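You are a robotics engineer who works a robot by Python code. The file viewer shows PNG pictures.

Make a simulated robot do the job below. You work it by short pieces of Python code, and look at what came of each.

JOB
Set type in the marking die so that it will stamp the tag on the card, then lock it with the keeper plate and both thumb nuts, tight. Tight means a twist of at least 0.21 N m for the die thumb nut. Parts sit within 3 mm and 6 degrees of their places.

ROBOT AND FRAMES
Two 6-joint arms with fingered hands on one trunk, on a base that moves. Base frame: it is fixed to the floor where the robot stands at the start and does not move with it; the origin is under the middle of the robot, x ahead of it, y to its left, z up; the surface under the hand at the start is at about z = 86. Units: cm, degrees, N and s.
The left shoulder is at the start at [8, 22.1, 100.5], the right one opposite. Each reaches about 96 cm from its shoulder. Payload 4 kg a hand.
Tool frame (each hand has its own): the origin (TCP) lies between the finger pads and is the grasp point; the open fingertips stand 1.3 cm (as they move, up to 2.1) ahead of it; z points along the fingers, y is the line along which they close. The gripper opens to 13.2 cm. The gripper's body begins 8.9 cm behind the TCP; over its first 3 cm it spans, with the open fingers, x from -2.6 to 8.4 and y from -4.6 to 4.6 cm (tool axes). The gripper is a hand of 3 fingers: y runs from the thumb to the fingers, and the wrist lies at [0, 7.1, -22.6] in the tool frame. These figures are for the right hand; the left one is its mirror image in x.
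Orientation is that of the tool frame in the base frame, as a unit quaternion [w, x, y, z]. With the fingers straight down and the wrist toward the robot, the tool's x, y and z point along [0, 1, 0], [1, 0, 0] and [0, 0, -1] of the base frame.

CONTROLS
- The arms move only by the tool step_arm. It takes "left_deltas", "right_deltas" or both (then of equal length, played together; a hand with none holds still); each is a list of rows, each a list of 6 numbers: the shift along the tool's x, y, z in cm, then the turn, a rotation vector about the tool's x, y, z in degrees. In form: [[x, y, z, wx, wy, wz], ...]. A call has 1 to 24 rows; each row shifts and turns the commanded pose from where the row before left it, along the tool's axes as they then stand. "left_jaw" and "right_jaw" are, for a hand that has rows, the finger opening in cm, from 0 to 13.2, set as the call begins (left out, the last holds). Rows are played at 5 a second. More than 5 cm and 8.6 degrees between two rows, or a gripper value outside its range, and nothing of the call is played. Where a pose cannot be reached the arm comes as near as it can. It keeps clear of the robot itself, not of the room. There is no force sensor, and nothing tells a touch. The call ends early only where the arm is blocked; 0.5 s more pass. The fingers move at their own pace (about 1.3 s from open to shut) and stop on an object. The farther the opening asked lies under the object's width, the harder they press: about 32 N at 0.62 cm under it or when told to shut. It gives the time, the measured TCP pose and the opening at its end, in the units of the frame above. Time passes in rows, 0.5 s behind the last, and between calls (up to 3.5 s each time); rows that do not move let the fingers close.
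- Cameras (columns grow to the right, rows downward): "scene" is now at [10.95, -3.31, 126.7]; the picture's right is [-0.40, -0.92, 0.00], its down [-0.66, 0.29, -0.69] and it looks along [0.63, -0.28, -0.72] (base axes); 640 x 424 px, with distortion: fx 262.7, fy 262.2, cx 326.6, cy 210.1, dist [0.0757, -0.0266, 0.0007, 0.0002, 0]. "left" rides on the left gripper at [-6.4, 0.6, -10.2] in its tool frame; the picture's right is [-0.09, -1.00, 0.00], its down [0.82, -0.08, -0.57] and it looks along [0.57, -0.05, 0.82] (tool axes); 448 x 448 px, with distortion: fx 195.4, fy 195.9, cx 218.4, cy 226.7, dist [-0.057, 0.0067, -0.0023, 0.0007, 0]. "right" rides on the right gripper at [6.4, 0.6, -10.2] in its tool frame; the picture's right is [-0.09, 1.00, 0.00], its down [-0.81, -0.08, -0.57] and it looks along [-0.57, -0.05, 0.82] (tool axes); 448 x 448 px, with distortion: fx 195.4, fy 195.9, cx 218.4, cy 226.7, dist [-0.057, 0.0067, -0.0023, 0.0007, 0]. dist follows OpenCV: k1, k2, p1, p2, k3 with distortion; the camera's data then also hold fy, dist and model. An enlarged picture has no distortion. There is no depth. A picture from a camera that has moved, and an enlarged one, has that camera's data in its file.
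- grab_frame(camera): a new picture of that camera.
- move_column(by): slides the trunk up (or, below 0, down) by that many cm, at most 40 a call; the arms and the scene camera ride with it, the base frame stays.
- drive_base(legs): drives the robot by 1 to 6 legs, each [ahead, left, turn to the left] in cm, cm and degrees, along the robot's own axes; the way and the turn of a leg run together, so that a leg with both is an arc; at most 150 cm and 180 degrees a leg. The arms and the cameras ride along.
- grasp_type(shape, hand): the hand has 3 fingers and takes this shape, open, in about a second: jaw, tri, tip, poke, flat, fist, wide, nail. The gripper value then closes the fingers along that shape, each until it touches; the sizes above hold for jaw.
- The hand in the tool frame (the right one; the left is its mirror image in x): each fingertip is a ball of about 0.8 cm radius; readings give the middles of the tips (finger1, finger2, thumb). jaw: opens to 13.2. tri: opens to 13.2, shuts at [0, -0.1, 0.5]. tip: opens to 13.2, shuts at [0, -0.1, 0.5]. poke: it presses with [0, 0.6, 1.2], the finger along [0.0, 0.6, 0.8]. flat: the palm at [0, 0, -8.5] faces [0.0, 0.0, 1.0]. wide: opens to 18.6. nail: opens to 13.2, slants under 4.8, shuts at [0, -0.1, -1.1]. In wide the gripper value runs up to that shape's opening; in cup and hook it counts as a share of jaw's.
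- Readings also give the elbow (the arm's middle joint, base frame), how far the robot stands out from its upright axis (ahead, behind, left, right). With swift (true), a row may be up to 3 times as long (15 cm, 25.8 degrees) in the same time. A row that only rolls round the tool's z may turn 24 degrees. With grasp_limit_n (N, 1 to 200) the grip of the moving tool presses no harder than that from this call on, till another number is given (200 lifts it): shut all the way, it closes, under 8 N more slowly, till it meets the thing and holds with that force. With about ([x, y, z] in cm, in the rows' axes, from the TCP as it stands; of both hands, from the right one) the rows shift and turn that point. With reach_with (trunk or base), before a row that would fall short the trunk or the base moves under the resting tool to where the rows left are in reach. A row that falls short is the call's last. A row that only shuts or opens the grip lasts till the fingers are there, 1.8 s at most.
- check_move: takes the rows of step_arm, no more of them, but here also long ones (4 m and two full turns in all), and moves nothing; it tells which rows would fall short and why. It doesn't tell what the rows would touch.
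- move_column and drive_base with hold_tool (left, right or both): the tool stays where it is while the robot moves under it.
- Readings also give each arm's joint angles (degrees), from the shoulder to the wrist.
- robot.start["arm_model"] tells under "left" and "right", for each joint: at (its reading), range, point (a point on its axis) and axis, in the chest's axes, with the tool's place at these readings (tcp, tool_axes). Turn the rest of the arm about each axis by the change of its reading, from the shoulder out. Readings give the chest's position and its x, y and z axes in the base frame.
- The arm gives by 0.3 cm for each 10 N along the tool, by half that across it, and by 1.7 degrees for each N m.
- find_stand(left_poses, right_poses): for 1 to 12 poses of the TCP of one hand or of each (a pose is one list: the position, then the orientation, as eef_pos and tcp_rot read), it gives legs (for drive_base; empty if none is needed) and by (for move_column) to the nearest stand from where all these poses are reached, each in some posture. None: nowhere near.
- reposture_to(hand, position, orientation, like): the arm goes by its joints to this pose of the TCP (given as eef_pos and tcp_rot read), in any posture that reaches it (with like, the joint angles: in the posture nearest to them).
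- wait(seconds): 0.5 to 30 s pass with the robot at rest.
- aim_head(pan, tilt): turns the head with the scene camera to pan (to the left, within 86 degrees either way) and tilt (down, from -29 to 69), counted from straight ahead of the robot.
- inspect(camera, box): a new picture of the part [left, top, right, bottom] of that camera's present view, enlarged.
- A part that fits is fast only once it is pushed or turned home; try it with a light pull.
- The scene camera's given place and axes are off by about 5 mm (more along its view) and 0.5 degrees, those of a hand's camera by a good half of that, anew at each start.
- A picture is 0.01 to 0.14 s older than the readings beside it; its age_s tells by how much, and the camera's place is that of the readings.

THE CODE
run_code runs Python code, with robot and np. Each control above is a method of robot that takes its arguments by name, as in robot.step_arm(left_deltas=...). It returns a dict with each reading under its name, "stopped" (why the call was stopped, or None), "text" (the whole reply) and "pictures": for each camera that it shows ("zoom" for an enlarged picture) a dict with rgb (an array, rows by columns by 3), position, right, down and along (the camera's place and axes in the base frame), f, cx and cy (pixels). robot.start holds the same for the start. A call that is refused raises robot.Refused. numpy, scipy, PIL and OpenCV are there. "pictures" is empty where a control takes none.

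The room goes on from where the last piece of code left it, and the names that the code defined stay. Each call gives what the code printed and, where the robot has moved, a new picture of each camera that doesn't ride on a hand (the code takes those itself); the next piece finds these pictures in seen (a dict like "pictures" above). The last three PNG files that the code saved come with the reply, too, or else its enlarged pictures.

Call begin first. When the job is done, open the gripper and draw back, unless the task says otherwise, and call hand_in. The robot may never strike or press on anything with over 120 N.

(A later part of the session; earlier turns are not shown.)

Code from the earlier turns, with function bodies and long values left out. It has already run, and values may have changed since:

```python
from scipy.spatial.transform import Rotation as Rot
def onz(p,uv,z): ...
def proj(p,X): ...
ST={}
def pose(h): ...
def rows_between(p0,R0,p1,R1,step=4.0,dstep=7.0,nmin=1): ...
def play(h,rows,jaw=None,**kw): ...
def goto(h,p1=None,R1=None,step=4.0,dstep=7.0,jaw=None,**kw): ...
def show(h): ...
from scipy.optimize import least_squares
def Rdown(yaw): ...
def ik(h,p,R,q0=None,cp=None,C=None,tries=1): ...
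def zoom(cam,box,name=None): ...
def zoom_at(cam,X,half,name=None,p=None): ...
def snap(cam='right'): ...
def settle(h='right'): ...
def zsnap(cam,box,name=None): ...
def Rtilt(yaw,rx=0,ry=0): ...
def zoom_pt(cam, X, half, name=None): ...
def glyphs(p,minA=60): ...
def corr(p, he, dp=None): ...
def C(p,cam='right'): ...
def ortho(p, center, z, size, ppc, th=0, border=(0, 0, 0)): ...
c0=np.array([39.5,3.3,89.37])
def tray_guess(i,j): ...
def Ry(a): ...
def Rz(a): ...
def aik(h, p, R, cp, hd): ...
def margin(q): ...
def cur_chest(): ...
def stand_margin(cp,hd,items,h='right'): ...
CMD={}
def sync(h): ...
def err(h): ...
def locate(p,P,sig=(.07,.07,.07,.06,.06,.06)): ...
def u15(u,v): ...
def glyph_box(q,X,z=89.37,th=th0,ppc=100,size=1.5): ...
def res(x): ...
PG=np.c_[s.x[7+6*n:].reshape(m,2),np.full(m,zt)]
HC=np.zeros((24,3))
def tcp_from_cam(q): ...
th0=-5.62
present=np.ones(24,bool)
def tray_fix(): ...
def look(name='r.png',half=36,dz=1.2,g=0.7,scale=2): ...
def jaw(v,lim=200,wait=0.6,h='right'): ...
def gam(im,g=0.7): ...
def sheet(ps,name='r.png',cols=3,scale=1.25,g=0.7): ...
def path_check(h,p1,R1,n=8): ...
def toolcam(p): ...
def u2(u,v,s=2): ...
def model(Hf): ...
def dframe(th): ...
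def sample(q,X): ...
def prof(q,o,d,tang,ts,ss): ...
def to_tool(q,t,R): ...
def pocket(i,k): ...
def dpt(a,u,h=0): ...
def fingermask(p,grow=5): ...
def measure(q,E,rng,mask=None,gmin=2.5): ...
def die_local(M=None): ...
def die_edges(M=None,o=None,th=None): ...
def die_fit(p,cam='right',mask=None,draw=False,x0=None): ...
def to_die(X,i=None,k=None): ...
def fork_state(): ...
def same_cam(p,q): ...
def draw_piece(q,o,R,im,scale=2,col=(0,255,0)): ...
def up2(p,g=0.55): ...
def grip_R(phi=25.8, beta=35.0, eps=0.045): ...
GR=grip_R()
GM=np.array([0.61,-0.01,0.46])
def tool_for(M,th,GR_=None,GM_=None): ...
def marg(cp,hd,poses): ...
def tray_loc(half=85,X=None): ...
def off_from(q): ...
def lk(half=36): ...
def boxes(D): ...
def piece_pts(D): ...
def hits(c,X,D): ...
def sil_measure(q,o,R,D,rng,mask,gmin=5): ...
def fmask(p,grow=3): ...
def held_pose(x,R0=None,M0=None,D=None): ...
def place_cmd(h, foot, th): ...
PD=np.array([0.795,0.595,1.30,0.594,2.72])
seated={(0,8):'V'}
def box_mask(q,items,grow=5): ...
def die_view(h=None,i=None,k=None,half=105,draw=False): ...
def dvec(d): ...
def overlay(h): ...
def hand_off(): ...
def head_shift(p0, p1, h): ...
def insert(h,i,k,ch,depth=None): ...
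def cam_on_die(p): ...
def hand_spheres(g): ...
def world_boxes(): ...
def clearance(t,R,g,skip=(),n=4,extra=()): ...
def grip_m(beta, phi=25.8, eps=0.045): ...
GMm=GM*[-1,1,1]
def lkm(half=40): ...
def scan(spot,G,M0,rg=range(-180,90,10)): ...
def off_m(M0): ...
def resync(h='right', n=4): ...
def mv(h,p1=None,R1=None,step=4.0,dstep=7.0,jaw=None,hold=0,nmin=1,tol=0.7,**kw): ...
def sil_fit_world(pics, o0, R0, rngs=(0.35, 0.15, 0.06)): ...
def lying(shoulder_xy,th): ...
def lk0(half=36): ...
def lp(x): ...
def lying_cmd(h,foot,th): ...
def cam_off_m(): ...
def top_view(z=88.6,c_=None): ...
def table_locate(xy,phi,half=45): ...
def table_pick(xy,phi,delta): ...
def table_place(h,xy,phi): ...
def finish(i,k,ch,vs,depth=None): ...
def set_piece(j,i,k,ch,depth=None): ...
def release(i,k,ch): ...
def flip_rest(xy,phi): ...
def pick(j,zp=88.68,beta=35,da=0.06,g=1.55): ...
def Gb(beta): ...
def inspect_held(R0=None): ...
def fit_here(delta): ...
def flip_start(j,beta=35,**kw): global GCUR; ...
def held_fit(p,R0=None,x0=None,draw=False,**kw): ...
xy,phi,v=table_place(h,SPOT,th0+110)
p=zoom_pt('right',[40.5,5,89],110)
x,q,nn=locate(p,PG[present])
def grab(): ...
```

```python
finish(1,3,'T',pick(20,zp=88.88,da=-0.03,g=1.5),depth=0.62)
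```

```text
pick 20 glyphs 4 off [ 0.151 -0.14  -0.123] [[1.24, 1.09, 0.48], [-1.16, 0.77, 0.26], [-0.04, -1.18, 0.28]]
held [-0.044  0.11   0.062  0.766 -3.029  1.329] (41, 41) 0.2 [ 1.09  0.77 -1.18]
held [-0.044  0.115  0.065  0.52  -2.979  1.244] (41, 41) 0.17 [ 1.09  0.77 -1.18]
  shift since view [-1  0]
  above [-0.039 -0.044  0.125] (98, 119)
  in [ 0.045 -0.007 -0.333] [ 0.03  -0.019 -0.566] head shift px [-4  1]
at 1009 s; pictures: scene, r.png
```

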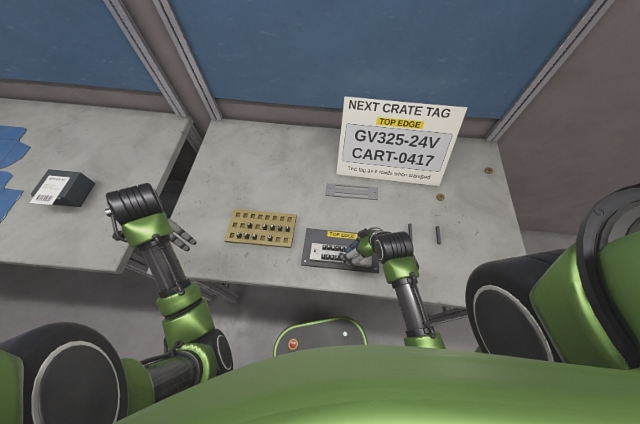

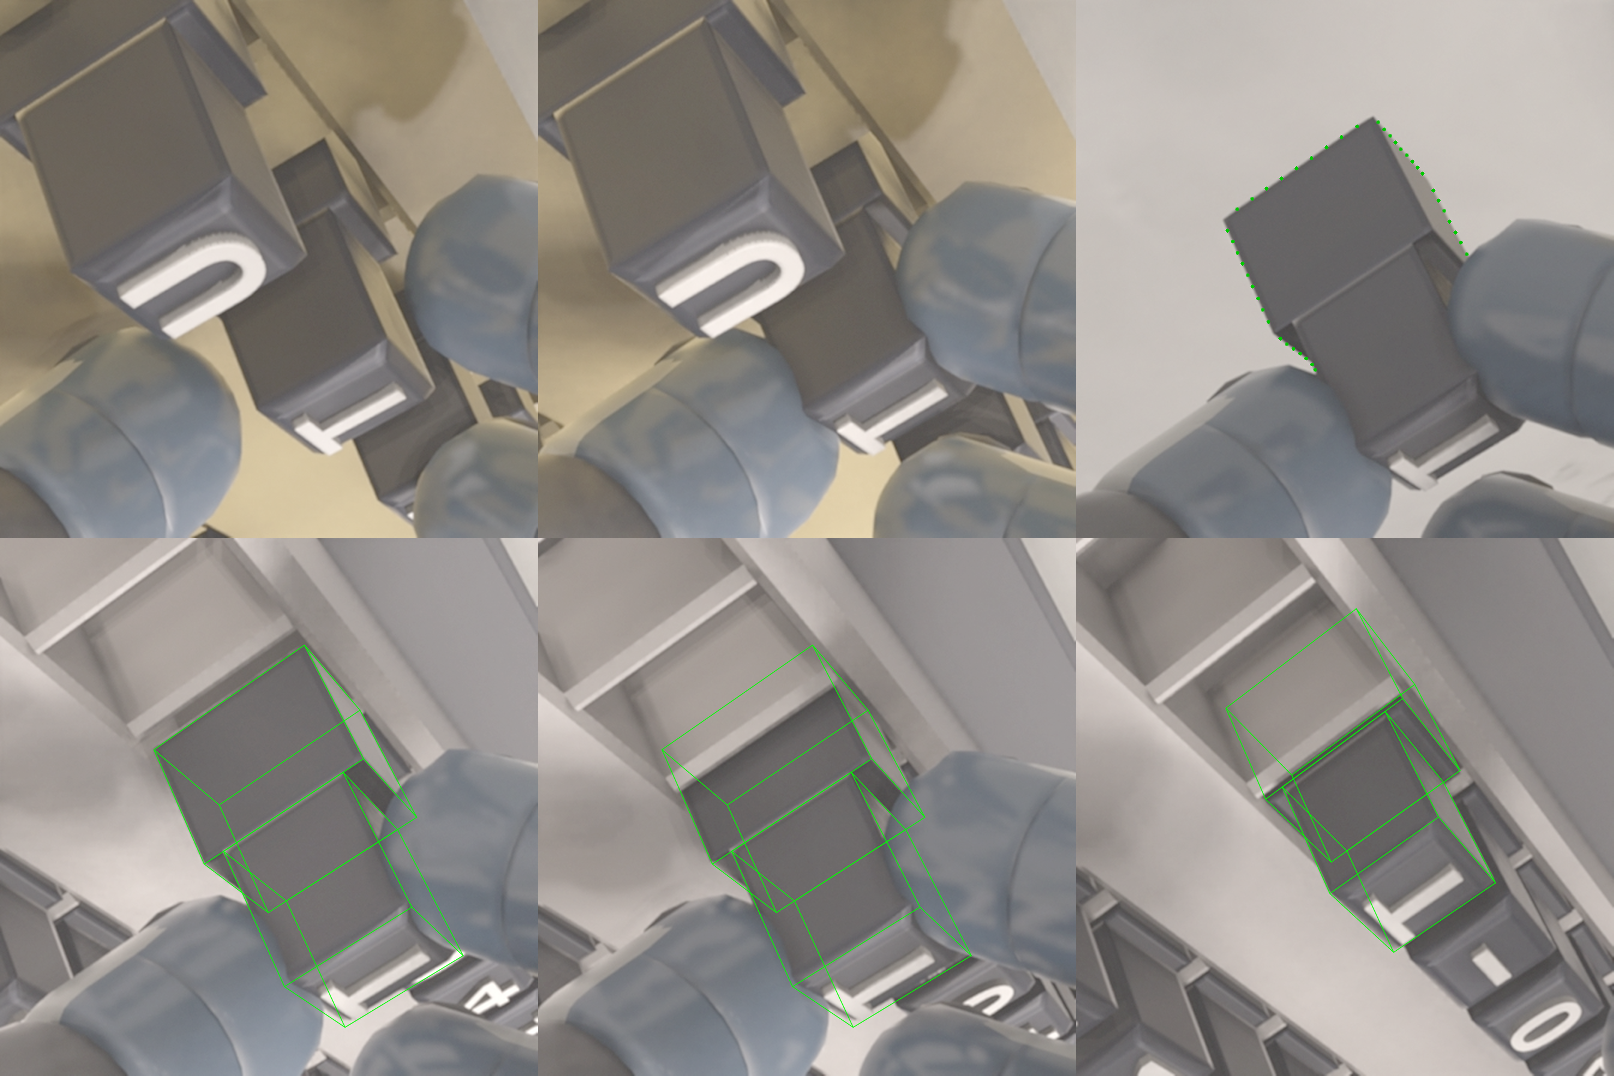

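```python
show('right'); show('left')
print(seated, present)
```

```text
right [ 27.07 -26.85  94.43] q [  -1.   -27.9    0.   120.5    3.5  -59.8 -127.4] gap 1.44 elbow [-11.96, -43.08, 117.65]
left [ 30.08  23.83 106.21] q [  15.8   -0.4    0.   120.4  -18.4  -83.9 -154.8] gap 13.19 elbow [-2.34, 4.57, 115.1]
{(0, 8): 'V', (0, 7): '4', (0, 6): '2', (0, 5): '-', (0, 4): '5', (0, 3): '2', (0, 2): '3', (0, 1): 'V', (0, 0): 'G', (1, 8): '7', (1, 7): '1', (1, 6): '4', (1, 5): '0', (1, 4): '-', (1, 3): 'T'} [False False False False False False False False False False  True False  True  True  True  True False  True  True  True False  True False False]
at 1009 s; pictures: none, as the robot has not moved
```

```python
GCUR=GR
ok=finish(1,2,'R',pick(19,zp=88.88,da=-0.03,g=1.5),depth=0.62); print(ok)
```

```text
pick 19 glyphs 4 off [-0.06  -0.179  0.016] [[1.17, 1.19, 0.44], [-1.2, 0.58, 0.29], [-0.07, -1.01, 0.2]]
held [-0.086  0.024 -0.     0.975 -4.139  1.655] (42, 42) 0.15 [ 1.19  0.58 -1.01]
held [-0.053  0.008 -0.004  0.814 -2.821  3.077] (42, 42) 0.2 [ 1.06  0.47 -0.98]
  shift since view [-1  0]
  above [ 0.008 -0.054  0.081] (91, 103)
  in [-0.038 -0.007 -0.359] [-0.035  0.001 -0.604] head shift px [0 0]
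True
at 1036 s; pictures: scene, r.png
```

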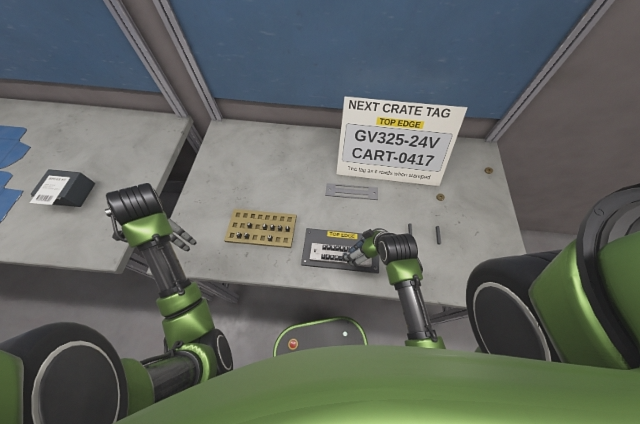

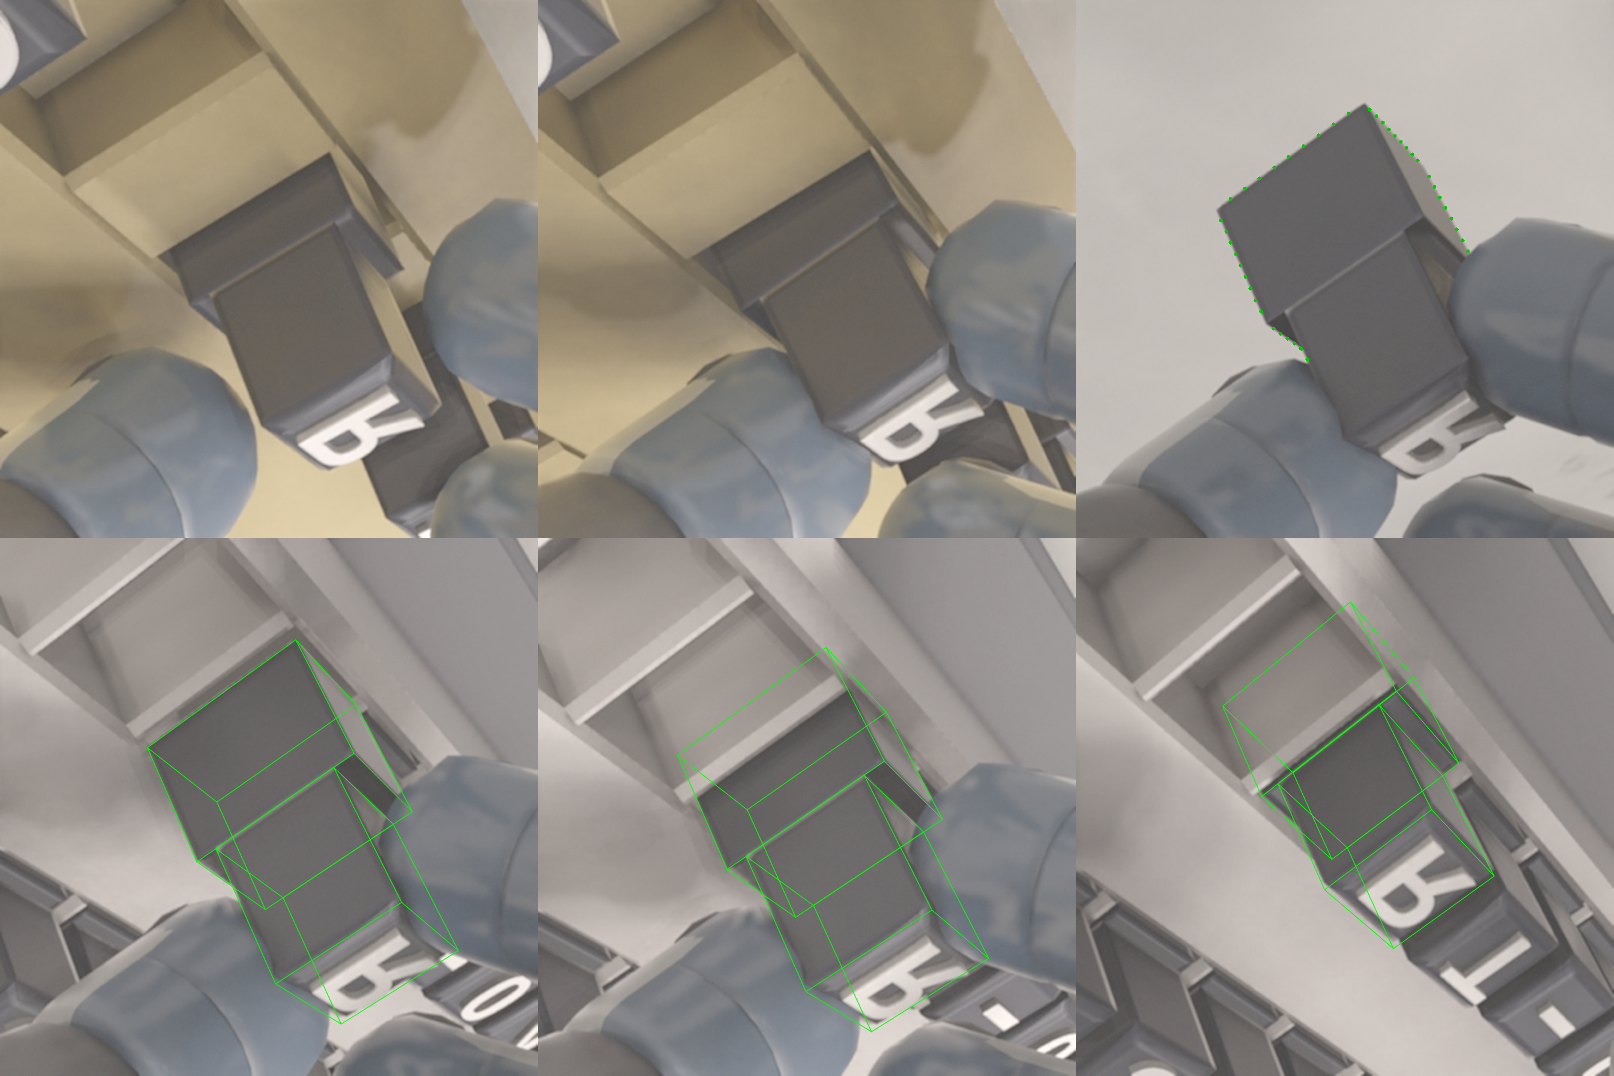

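```python
xy,phi=flip_start(13,beta=39,zp=88.8); print(xy,phi)
```

```text
pick 13 glyphs 5 off [-0.016  0.178  0.183] [[1.17, 0.84, 0.4], [-1.22, 0.74, 0.44], [-0.01, -0.78, 0.19]]
Traceback (most recent call last):
  File "code105", line 1, in <module>
    xy,phi=flip_start(13,beta=39,zp=88.8); print(xy,phi)
           ~~~~~~~~~~^^^^^^^^^^^^^^^^^^^^
  File "code94", line 16, in flip_start
    h=fit_here(180); vs.append(h['viz']); globals()['H']=h
  File "code94", line 5, in fit_here
    p=lk(); h=held_fit(p,R0=R0,draw=True); h['pic']=p
              ~~~~~~~~^^^^^^^^^^^^^^^^^^^
  File "code96", line 11, in held_fit
    if best is None: raise RuntimeError('no piece seen in the hand')
                     ^^^^^^^^^^^^^^^^^^^^^^^^^^^^^^^^^^^^^^^^^^^^^^^
RuntimeError: no piece seen in the hand
at 1049 s; pictures: scene, 1407_zoom.png, 1411_zoom.png, 1416_zoom.png
```

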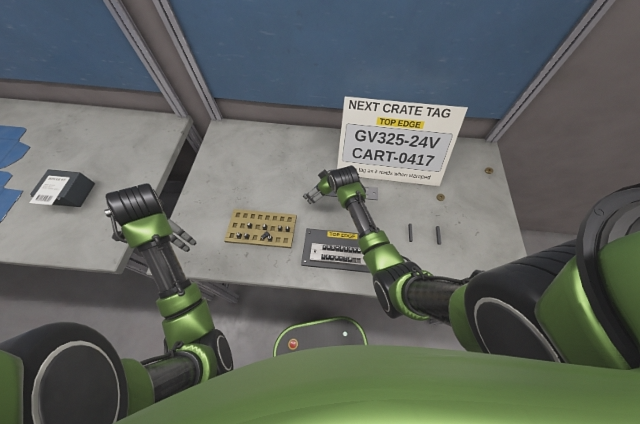

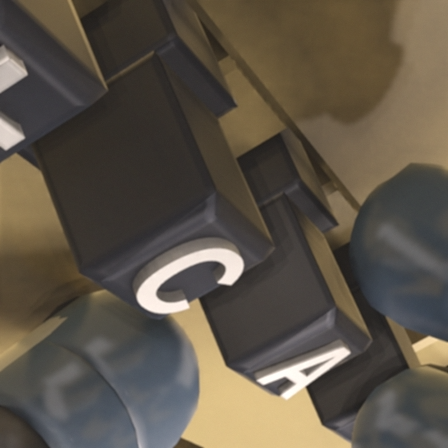

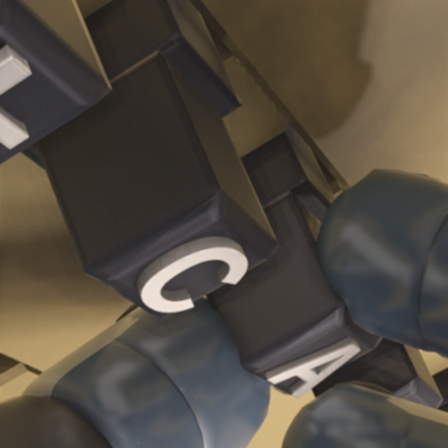

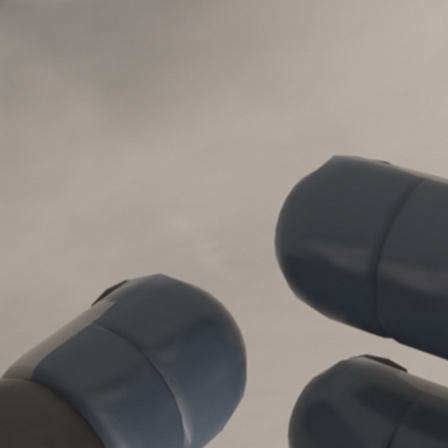

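```python
p=zoom_at('scene',np.r_[HC[13,:2],89],35,'t1.png')
print(ST['right_fingertips'])
```

```text
[[1.18, 1.01, 0.44], [-1.17, 1.01, 0.58], [0.07, -1.13, 0.43]]
at 1049 s; pictures: t1.png
```

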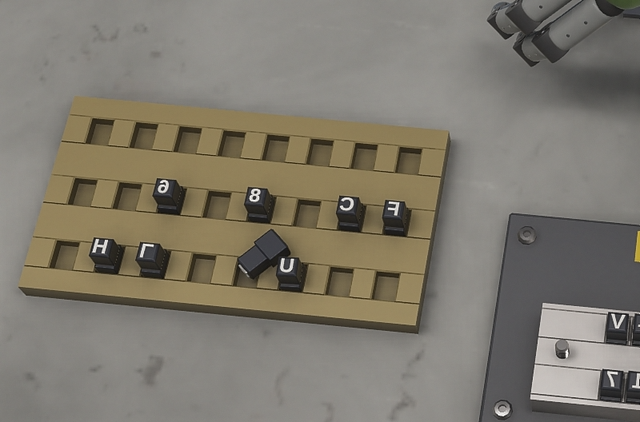

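```python
X=onz(p,np.array([263,254.]),88.2); print(X)
```

```text
[[36.715  2.371 88.2  ]]
at 1049 s; pictures: none, as the robot has not moved
```

```python
LA=np.array([36.7,2.4,88.2])
mv('right',CMD['right'][0]+[0,0,5],jaw=4.0,grasp_limit_n=200)
print(np.degrees(np.arctan2(CMD['right'][1][1,1],CMD['right'][1][0,1])))
for yaw in (130,160,190):
    print(yaw,path_check('right',LA+[0,0,7],Rdown(yaw))[-1])
mv('right',LA+[0,0,8],Rdown(160),hold=3)
pw=zoom_pt('right',LA,85); x,q,nn=locate(pw,PG[present]); print(x,nn)
p1=same_cam(zoom_pt('right',LA,32),q)
sheet([up2(pw),up2(p1)],'a.png',cols=2,scale=1,g=1)
```

```text
155.20499298516327
130 [-48.005  31.47    0.     56.606 -38.555 -99.88  -74.994]
160 [ -48.197   24.276    0.      68.205  -39.354  -84.216 -100.823]
190 [ -46.294   18.619    0.      76.712  -30.079  -68.024 -129.327]
[-0.079  0.001 -0.042  0.005  0.032  0.071] 6
at 1052 s; pictures: scene, a.png
```

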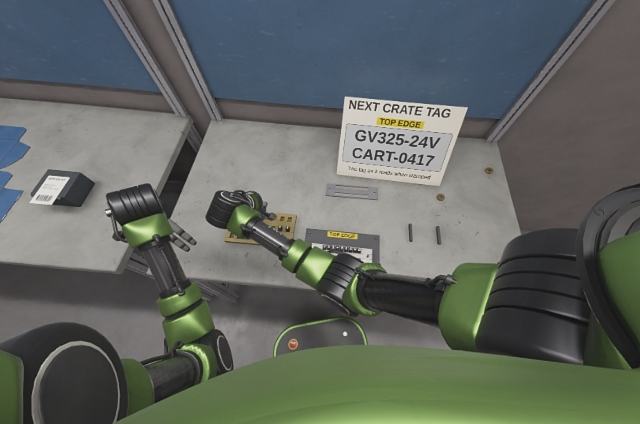

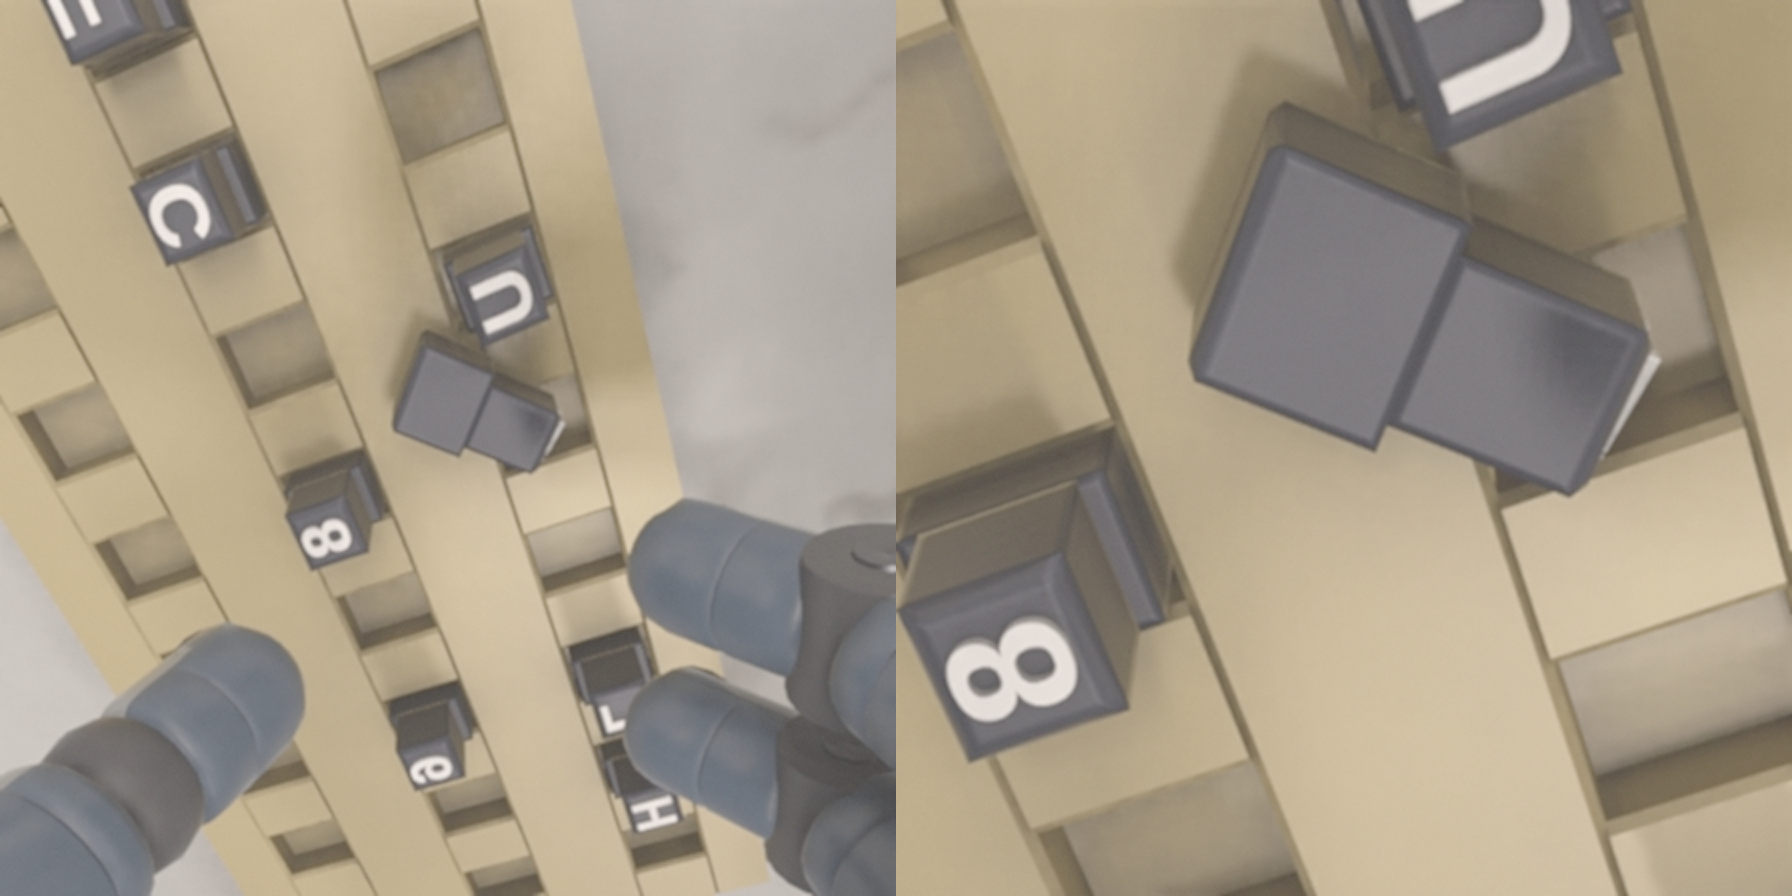

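```python
import linecache
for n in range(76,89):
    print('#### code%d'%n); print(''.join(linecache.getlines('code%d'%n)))
pw=same_cam(pw,q)
im=ortho(pw,LA,88.72,(10,10),90,0)
from PIL import Image
Image.fromarray(im).save('a.png')
```

```text
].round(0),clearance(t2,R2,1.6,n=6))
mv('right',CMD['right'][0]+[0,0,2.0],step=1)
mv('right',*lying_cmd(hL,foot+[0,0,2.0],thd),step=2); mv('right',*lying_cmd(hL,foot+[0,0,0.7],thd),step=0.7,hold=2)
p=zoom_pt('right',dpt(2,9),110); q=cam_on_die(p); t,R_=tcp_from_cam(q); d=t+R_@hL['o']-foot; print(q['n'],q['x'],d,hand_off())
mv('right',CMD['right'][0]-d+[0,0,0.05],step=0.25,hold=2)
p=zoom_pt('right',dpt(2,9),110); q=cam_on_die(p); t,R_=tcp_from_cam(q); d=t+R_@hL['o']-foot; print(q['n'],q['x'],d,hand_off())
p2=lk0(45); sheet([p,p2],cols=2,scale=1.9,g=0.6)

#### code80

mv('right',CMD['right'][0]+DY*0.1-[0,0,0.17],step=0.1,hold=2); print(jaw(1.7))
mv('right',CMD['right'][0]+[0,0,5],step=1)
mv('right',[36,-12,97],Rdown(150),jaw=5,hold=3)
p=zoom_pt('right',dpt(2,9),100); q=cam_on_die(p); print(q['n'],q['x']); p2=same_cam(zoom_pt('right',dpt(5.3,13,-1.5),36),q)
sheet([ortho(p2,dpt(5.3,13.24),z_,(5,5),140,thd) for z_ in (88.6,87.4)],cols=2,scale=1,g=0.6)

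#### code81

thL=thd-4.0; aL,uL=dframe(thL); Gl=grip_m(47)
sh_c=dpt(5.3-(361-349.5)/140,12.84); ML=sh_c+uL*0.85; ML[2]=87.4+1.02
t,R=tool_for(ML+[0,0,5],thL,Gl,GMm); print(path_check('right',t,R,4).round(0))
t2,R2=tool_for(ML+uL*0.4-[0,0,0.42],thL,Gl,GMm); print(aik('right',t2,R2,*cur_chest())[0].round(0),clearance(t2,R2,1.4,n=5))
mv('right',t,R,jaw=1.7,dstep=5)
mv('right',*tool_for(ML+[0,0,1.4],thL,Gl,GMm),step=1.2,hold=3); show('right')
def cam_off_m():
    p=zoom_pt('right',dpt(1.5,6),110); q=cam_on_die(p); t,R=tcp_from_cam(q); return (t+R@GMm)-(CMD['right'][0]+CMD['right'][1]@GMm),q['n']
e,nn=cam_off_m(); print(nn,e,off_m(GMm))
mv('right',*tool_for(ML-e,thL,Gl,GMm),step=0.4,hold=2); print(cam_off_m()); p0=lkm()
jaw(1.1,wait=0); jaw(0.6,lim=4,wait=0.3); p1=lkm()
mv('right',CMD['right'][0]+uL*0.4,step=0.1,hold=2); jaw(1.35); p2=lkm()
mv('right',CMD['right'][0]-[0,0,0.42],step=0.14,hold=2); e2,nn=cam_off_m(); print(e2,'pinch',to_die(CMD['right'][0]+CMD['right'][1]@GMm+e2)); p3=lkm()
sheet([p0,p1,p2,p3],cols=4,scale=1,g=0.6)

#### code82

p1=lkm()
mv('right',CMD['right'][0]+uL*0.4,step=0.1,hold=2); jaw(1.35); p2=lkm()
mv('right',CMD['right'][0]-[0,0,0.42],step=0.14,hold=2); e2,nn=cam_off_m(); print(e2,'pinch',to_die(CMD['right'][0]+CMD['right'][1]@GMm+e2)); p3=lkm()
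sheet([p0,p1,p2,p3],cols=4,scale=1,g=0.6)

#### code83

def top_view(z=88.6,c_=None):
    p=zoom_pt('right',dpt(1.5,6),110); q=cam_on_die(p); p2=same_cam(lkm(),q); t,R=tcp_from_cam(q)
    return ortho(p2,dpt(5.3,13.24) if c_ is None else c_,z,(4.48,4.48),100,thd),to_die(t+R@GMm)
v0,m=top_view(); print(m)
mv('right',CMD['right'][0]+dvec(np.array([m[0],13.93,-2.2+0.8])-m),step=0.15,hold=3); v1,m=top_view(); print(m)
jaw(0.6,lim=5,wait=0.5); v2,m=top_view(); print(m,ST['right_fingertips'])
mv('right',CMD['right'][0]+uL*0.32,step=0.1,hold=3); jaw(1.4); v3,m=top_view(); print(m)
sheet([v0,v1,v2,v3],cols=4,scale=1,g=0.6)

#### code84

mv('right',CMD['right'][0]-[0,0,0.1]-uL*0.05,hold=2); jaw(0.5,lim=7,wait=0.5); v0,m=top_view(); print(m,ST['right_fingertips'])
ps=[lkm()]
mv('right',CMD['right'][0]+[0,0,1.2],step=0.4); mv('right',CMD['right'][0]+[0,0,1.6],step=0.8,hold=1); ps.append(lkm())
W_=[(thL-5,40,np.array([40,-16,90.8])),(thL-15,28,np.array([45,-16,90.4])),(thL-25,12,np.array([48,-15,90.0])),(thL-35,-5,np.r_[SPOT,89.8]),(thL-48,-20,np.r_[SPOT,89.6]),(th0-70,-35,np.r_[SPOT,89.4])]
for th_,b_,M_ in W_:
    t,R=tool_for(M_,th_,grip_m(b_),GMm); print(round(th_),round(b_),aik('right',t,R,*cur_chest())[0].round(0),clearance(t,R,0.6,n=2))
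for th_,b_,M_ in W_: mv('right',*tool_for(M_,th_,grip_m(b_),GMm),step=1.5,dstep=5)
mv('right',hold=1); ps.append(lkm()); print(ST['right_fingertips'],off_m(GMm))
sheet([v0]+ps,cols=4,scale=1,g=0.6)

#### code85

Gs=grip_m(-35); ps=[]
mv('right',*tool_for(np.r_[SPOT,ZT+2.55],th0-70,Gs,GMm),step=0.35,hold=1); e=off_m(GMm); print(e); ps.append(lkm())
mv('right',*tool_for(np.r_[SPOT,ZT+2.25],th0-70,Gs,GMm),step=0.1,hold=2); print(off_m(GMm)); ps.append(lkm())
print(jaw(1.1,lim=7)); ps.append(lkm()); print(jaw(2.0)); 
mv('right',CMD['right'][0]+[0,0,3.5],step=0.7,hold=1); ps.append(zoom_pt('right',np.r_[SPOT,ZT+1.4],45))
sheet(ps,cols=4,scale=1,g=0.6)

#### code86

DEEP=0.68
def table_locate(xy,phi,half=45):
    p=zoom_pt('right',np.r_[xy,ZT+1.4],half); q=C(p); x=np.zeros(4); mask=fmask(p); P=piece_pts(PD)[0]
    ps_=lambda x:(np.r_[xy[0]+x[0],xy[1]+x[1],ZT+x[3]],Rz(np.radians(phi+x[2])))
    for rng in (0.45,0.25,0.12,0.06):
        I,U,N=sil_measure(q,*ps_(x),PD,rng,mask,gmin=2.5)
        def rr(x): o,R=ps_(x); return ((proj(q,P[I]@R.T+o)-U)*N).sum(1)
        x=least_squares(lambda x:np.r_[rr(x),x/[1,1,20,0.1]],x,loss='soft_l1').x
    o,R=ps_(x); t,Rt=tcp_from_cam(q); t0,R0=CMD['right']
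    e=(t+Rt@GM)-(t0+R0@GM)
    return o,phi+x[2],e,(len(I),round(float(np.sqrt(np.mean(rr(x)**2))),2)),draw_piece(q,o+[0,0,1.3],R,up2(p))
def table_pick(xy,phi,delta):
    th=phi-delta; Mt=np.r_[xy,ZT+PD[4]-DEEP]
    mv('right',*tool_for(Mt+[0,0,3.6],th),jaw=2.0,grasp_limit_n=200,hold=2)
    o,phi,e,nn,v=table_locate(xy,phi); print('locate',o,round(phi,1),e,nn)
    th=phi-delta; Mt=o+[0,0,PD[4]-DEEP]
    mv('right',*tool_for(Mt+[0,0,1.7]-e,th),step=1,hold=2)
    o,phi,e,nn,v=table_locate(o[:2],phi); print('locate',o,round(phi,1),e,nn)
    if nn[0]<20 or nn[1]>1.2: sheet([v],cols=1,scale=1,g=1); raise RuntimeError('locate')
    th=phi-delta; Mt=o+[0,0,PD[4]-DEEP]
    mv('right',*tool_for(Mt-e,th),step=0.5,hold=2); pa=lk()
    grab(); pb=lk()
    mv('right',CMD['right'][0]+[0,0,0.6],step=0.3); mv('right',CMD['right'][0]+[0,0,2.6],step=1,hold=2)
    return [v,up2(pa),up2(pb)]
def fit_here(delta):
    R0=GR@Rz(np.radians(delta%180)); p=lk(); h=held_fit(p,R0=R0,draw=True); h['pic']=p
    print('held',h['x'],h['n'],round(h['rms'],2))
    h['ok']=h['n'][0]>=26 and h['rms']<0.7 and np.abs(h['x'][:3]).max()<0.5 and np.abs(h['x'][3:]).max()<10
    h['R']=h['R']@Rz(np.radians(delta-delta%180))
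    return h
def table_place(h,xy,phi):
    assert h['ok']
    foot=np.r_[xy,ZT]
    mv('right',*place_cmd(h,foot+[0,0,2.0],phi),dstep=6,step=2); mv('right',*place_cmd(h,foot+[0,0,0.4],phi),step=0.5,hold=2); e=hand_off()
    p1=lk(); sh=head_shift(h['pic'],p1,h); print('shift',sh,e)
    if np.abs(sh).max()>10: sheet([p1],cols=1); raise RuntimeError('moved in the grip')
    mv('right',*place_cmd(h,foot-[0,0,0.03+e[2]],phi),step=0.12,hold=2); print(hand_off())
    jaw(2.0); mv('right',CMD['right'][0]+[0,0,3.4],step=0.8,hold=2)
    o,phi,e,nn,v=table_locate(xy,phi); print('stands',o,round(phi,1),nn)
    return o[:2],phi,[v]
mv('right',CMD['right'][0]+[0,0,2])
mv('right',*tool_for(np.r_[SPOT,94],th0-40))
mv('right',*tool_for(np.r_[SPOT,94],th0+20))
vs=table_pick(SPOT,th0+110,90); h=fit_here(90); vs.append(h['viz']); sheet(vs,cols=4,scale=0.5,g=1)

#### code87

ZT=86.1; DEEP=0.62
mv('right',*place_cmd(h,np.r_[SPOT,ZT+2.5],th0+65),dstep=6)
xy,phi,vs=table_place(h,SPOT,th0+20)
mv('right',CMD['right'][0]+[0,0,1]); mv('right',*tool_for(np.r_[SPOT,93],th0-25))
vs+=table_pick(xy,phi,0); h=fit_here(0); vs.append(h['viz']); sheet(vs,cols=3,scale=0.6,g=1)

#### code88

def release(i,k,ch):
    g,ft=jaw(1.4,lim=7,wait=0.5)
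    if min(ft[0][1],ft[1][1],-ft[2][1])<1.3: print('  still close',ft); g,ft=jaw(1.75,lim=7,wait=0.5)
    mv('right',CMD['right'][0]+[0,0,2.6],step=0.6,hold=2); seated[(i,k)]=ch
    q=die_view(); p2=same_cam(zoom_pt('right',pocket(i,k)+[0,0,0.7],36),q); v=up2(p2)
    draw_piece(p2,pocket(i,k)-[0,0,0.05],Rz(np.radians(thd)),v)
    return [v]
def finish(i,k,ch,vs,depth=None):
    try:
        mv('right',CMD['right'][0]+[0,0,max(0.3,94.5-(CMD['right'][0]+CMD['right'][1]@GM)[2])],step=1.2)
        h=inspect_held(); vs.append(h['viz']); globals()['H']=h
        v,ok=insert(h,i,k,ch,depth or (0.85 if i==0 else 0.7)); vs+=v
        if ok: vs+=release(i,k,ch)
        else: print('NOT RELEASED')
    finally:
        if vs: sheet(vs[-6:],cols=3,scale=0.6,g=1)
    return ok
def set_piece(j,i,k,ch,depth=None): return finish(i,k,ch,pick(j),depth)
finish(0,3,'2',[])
at 1052 s; pictures: a.png
```

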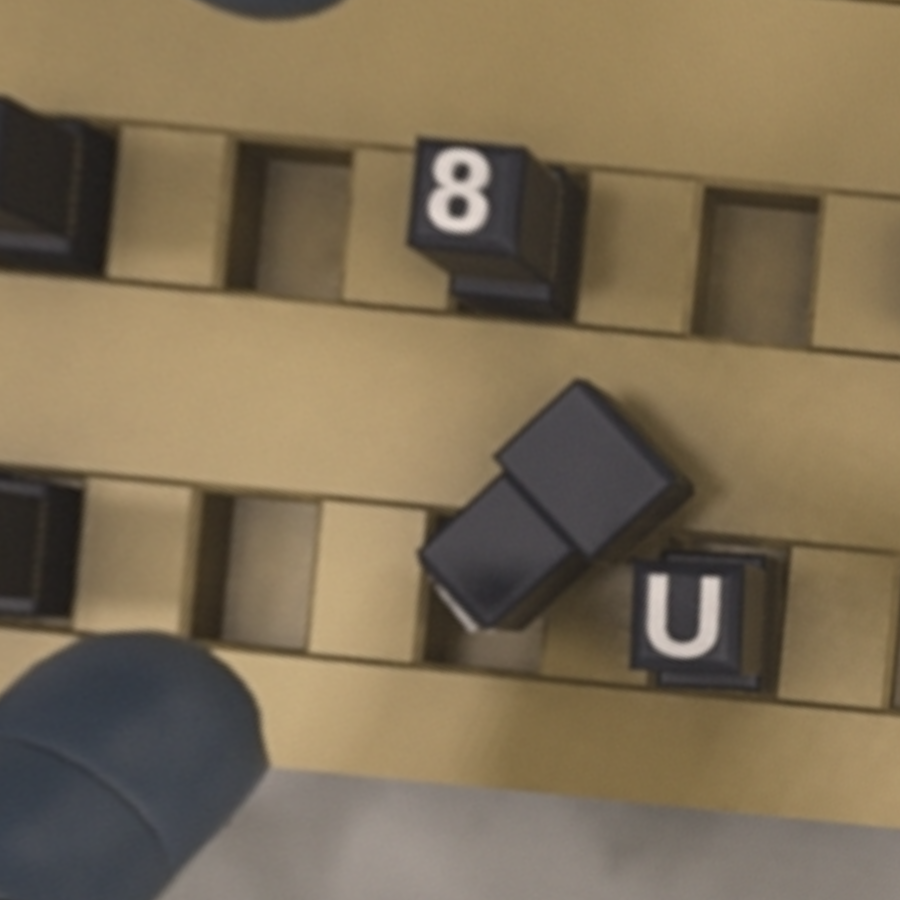

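```python
def fit_lying(q,sh,th,z,sig=(1,1,0.3,20,5),rngs=(0.4,0.2,0.1,0.05),gmin=3):
    P=piece_pts(PD)[0]; mask=fmask(q); x=np.zeros(5)
    def ps_(x):
        a_,u_=dframe(th+x[3]); R=np.array([a_,[0,0,-1.],u_]).T@Rot.from_rotvec([np.radians(x[4]),0,0]).as_matrix()
        return np.r_[sh,z]+x[:3]-R[:,2]*1.3,R
    for rng in rngs:
        I,U,N=sil_measure(q,*ps_(x),PD,rng,mask,gmin=gmin)
        def rr(x): o,R=ps_(x); return ((proj(q,P[I]@R.T+o)-U)*N).sum(1)
        x=least_squares(lambda x:np.r_[rr(x),x/np.array(sig)],x,loss='soft_l1').x
    o,R=ps_(x)
    return dict(sh=np.r_[sh,z]+x[:3],th=th+x[3],tilt=x[4],n=(len(I),round(float(np.sqrt(np.mean(rr(x)**2))),2)),viz=draw_piece(q,o+R[:,2]*1.3,R,up2(q)))
sh0=np.array([36.7-(508-450)/90,2.4-(543-450)/90])
L=fit_lying(p1,sh0,41.5,88.1); print({k:v for k,v in L.items() if k!='viz'})
Image.fromarray(L['viz']).save('a.png')
aL,uL=dframe(L['th']); ML=L['sh']+uL*0.9+[0,0,0.28]
for dth in (0,-10,-20):
  for b in (35,47):
    for nm,G,M0,th_ in (('m',grip_m(b),GMm,L['th']+dth),('s',Gb(b),GM,L['th']+dth+180)):
        t,R=tool_for(ML,th_,G,M0); s=aik('right',t,R,*cur_chest())
        print(dth,b,nm,s[0].round(0) if s else None,clearance(t,R,1.6,n=4))
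```

```text
{'sh': array([36.011,  1.316, 88.417]), 'th': np.float64(42.04672924514443), 'tilt': np.float64(-1.2522590567090848), 'n': (29, 1.08)}
0 35 m [-54.  25.   0.  54. -30. -55. 178.] [('f20', 'tray21', -0.32), ('f10', 'tray21', 0.04), ('thumb1', 'tray18', 0.06), ('thumb0', 'tray', 0.15)]
0 35 s None [('thumb0', 'tray21', -0.18), ('thumb0', 'tray', 0.15), ('f10', 'tray', 0.45), ('f20', 'tray12', 0.81)]
0 47 m [ -58.   32.    0.   38.  -45.  -56. -172.] [('thumb1', 'tray18', -0.65), ('thumb2', 'tray18', -0.55), ('f20', 'tray21', -0.23), ('thumb0', 'tray', 0.13)]
0 47 s None [('thumb0', 'tray21', -0.21), ('thumb0', 'tray', 0.13), ('f10', 'tray', 0.47), ('thumb1', 'tray', 1.08)]
-10 35 m [ -54.   29.    0.   47.  -34.  -58. -170.] [('f10', 'tray21', -0.2), ('f20', 'tray21', 0.0), ('thumb0', 'tray', 0.15), ('f20', 'tray', 0.45)]
-10 35 s None [('thumb0', 'tray21', 0.12), ('thumb0', 'tray', 0.15), ('f10', 'tray', 0.45), ('f10', 'tray12', 0.62)]
-10 47 m None [('f20', 'tray21', 0.03), ('thumb1', 'tray18', 0.04), ('thumb2', 'tray18', 0.07), ('f10', 'tray21', 0.07)]
-10 47 s None [('thumb0', 'tray21', 0.09), ('thumb0', 'tray', 0.13), ('f10', 'tray', 0.47), ('f10', 'tray12', 0.83)]
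-20 35 m [ -54.   35.    0.   37.  -38.  -60. -159.] [('f10', 'tray21', -0.33), ('thumb0', 'tray', 0.15), ('f20', 'tray21', 0.28), ('thumb1', 'tray10', 0.38)]
-20 35 s None [('thumb0', 'tray', 0.15), ('f10', 'tray12', 0.24), ('f11', 'tray12', 0.3), ('thumb0', 'tray21', 0.42)]
-20 47 m None [('thumb1', 'tray10', -0.16), ('thumb2', 'tray10', -0.16), ('f10', 'tray21', 0.04), ('thumb0', 'tray', 0.13)]
-20 47 s None [('thumb0', 'tray', 0.13), ('thumb0', 'tray21', 0.39), ('f10', 'tray12', 0.42), ('f10', 'tray', 0.47)]
at 1052 s; pictures: a.png
```

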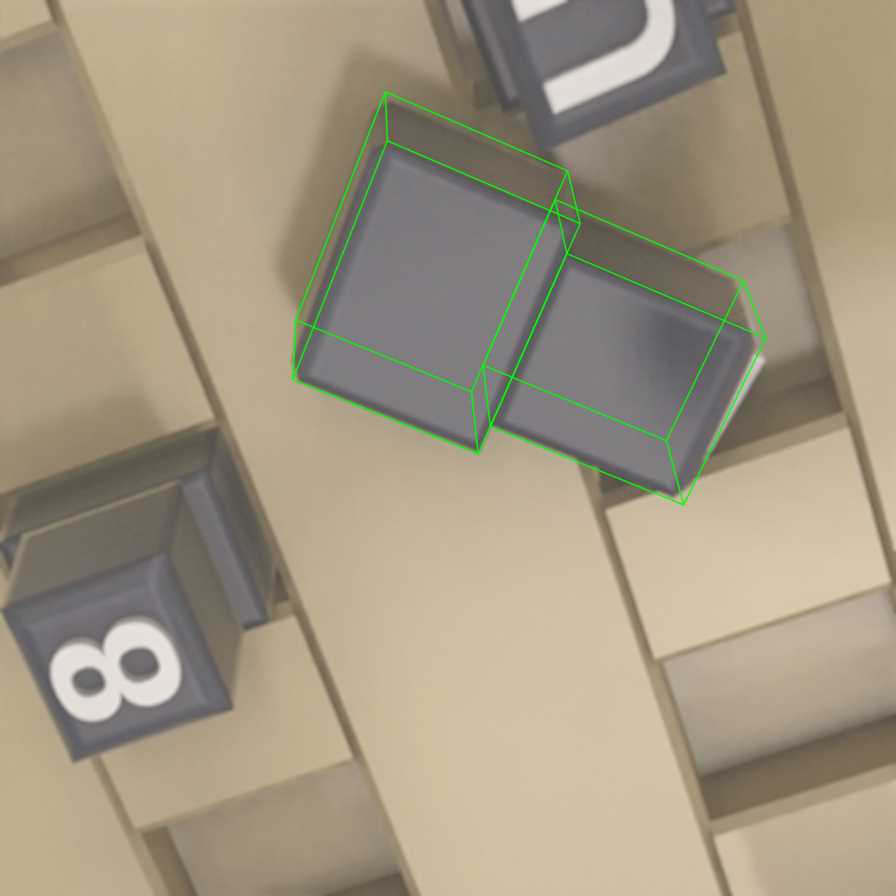

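```python
L=fit_lying(p1,sh0,41.5,88.15,sig=(1,1,0.02,20,0.5)); print({k:v for k,v in L.items() if k!='viz'})
aL,uL=dframe(L['th']); ML=np.r_[(L['sh']+uL*0.8)[:2],88.55]
G0=Gb(5)
for dth in (0,-6,-12):
    t,R=tool_for(ML,L['th']+dth,G0); s=aik('right',t,R,*cur_chest()); print(dth,s[0].round(0) if s else None,clearance(t,R,1.5,n=5))
thP=L['th']-5
mv('right',*tool_for(ML+[0,0,3.0],thP,G0),jaw=1.6,step=2,hold=3)
pw=zoom_pt('right',LA,110); x,q,nn=locate(pw,PG[present]); print(x,nn); e,er=off_from(q); print(e,er,hand_off())
p2=same_cam(zoom_pt('right',L['sh'],40),q)
L2=fit_lying(p2,L['sh'][:2],L['th'],88.15,sig=(1,1,0.02,20,0.5)); print({k:v for k,v in L2.items() if k!='viz'})
sheet([L['viz'],L2['viz']],'a.png',cols=2,scale=1,g=1)
```

```text
{'sh': array([36.058,  1.388, 88.154]), 'th': np.float64(42.50631369836391), 'tilt': np.float64(-0.5980794658694203), 'n': (27, 0.59)}
0 [ -44.   19.    0.   67.  -22.  -57. -134.] [('f10', 'tray21', -0.13), ('thumb0', 'tray', 0.08), ('thumb0', 'tray12', 0.19), ('thumb1', 'tray12', 0.19), ('f10', 'tray', 0.24)]
-6 [ -45.   19.    0.   67.  -26.  -59. -127.] [('thumb0', 'tray12', -0.05), ('thumb1', 'tray12', -0.05), ('f10', 'tray21', 0.06), ('thumb0', 'tray', 0.08), ('f10', 'tray', 0.24)]
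-12 [ -45.   20.    0.   66.  -28.  -62. -120.] [('thumb0', 'tray12', -0.19), ('thumb1', 'tray12', -0.19), ('thumb0', 'tray', 0.08), ('f10', 'tray21', 0.22), ('f10', 'tray', 0.24)]
[-0.052 -0.051 -0.075  0.053 -0.003  0.025] 5
[ 0.027 -0.19   0.089] [-0.252  0.123  0.277] [ 0.116 -0.194 -0.043]
{'sh': array([36.039,  1.384, 88.152]), 'th': np.float64(42.28455510051977), 'tilt': np.float64(-1.7681992109702738), 'n': (34, 0.87)}
at 1054 s; pictures: scene, a.png
```

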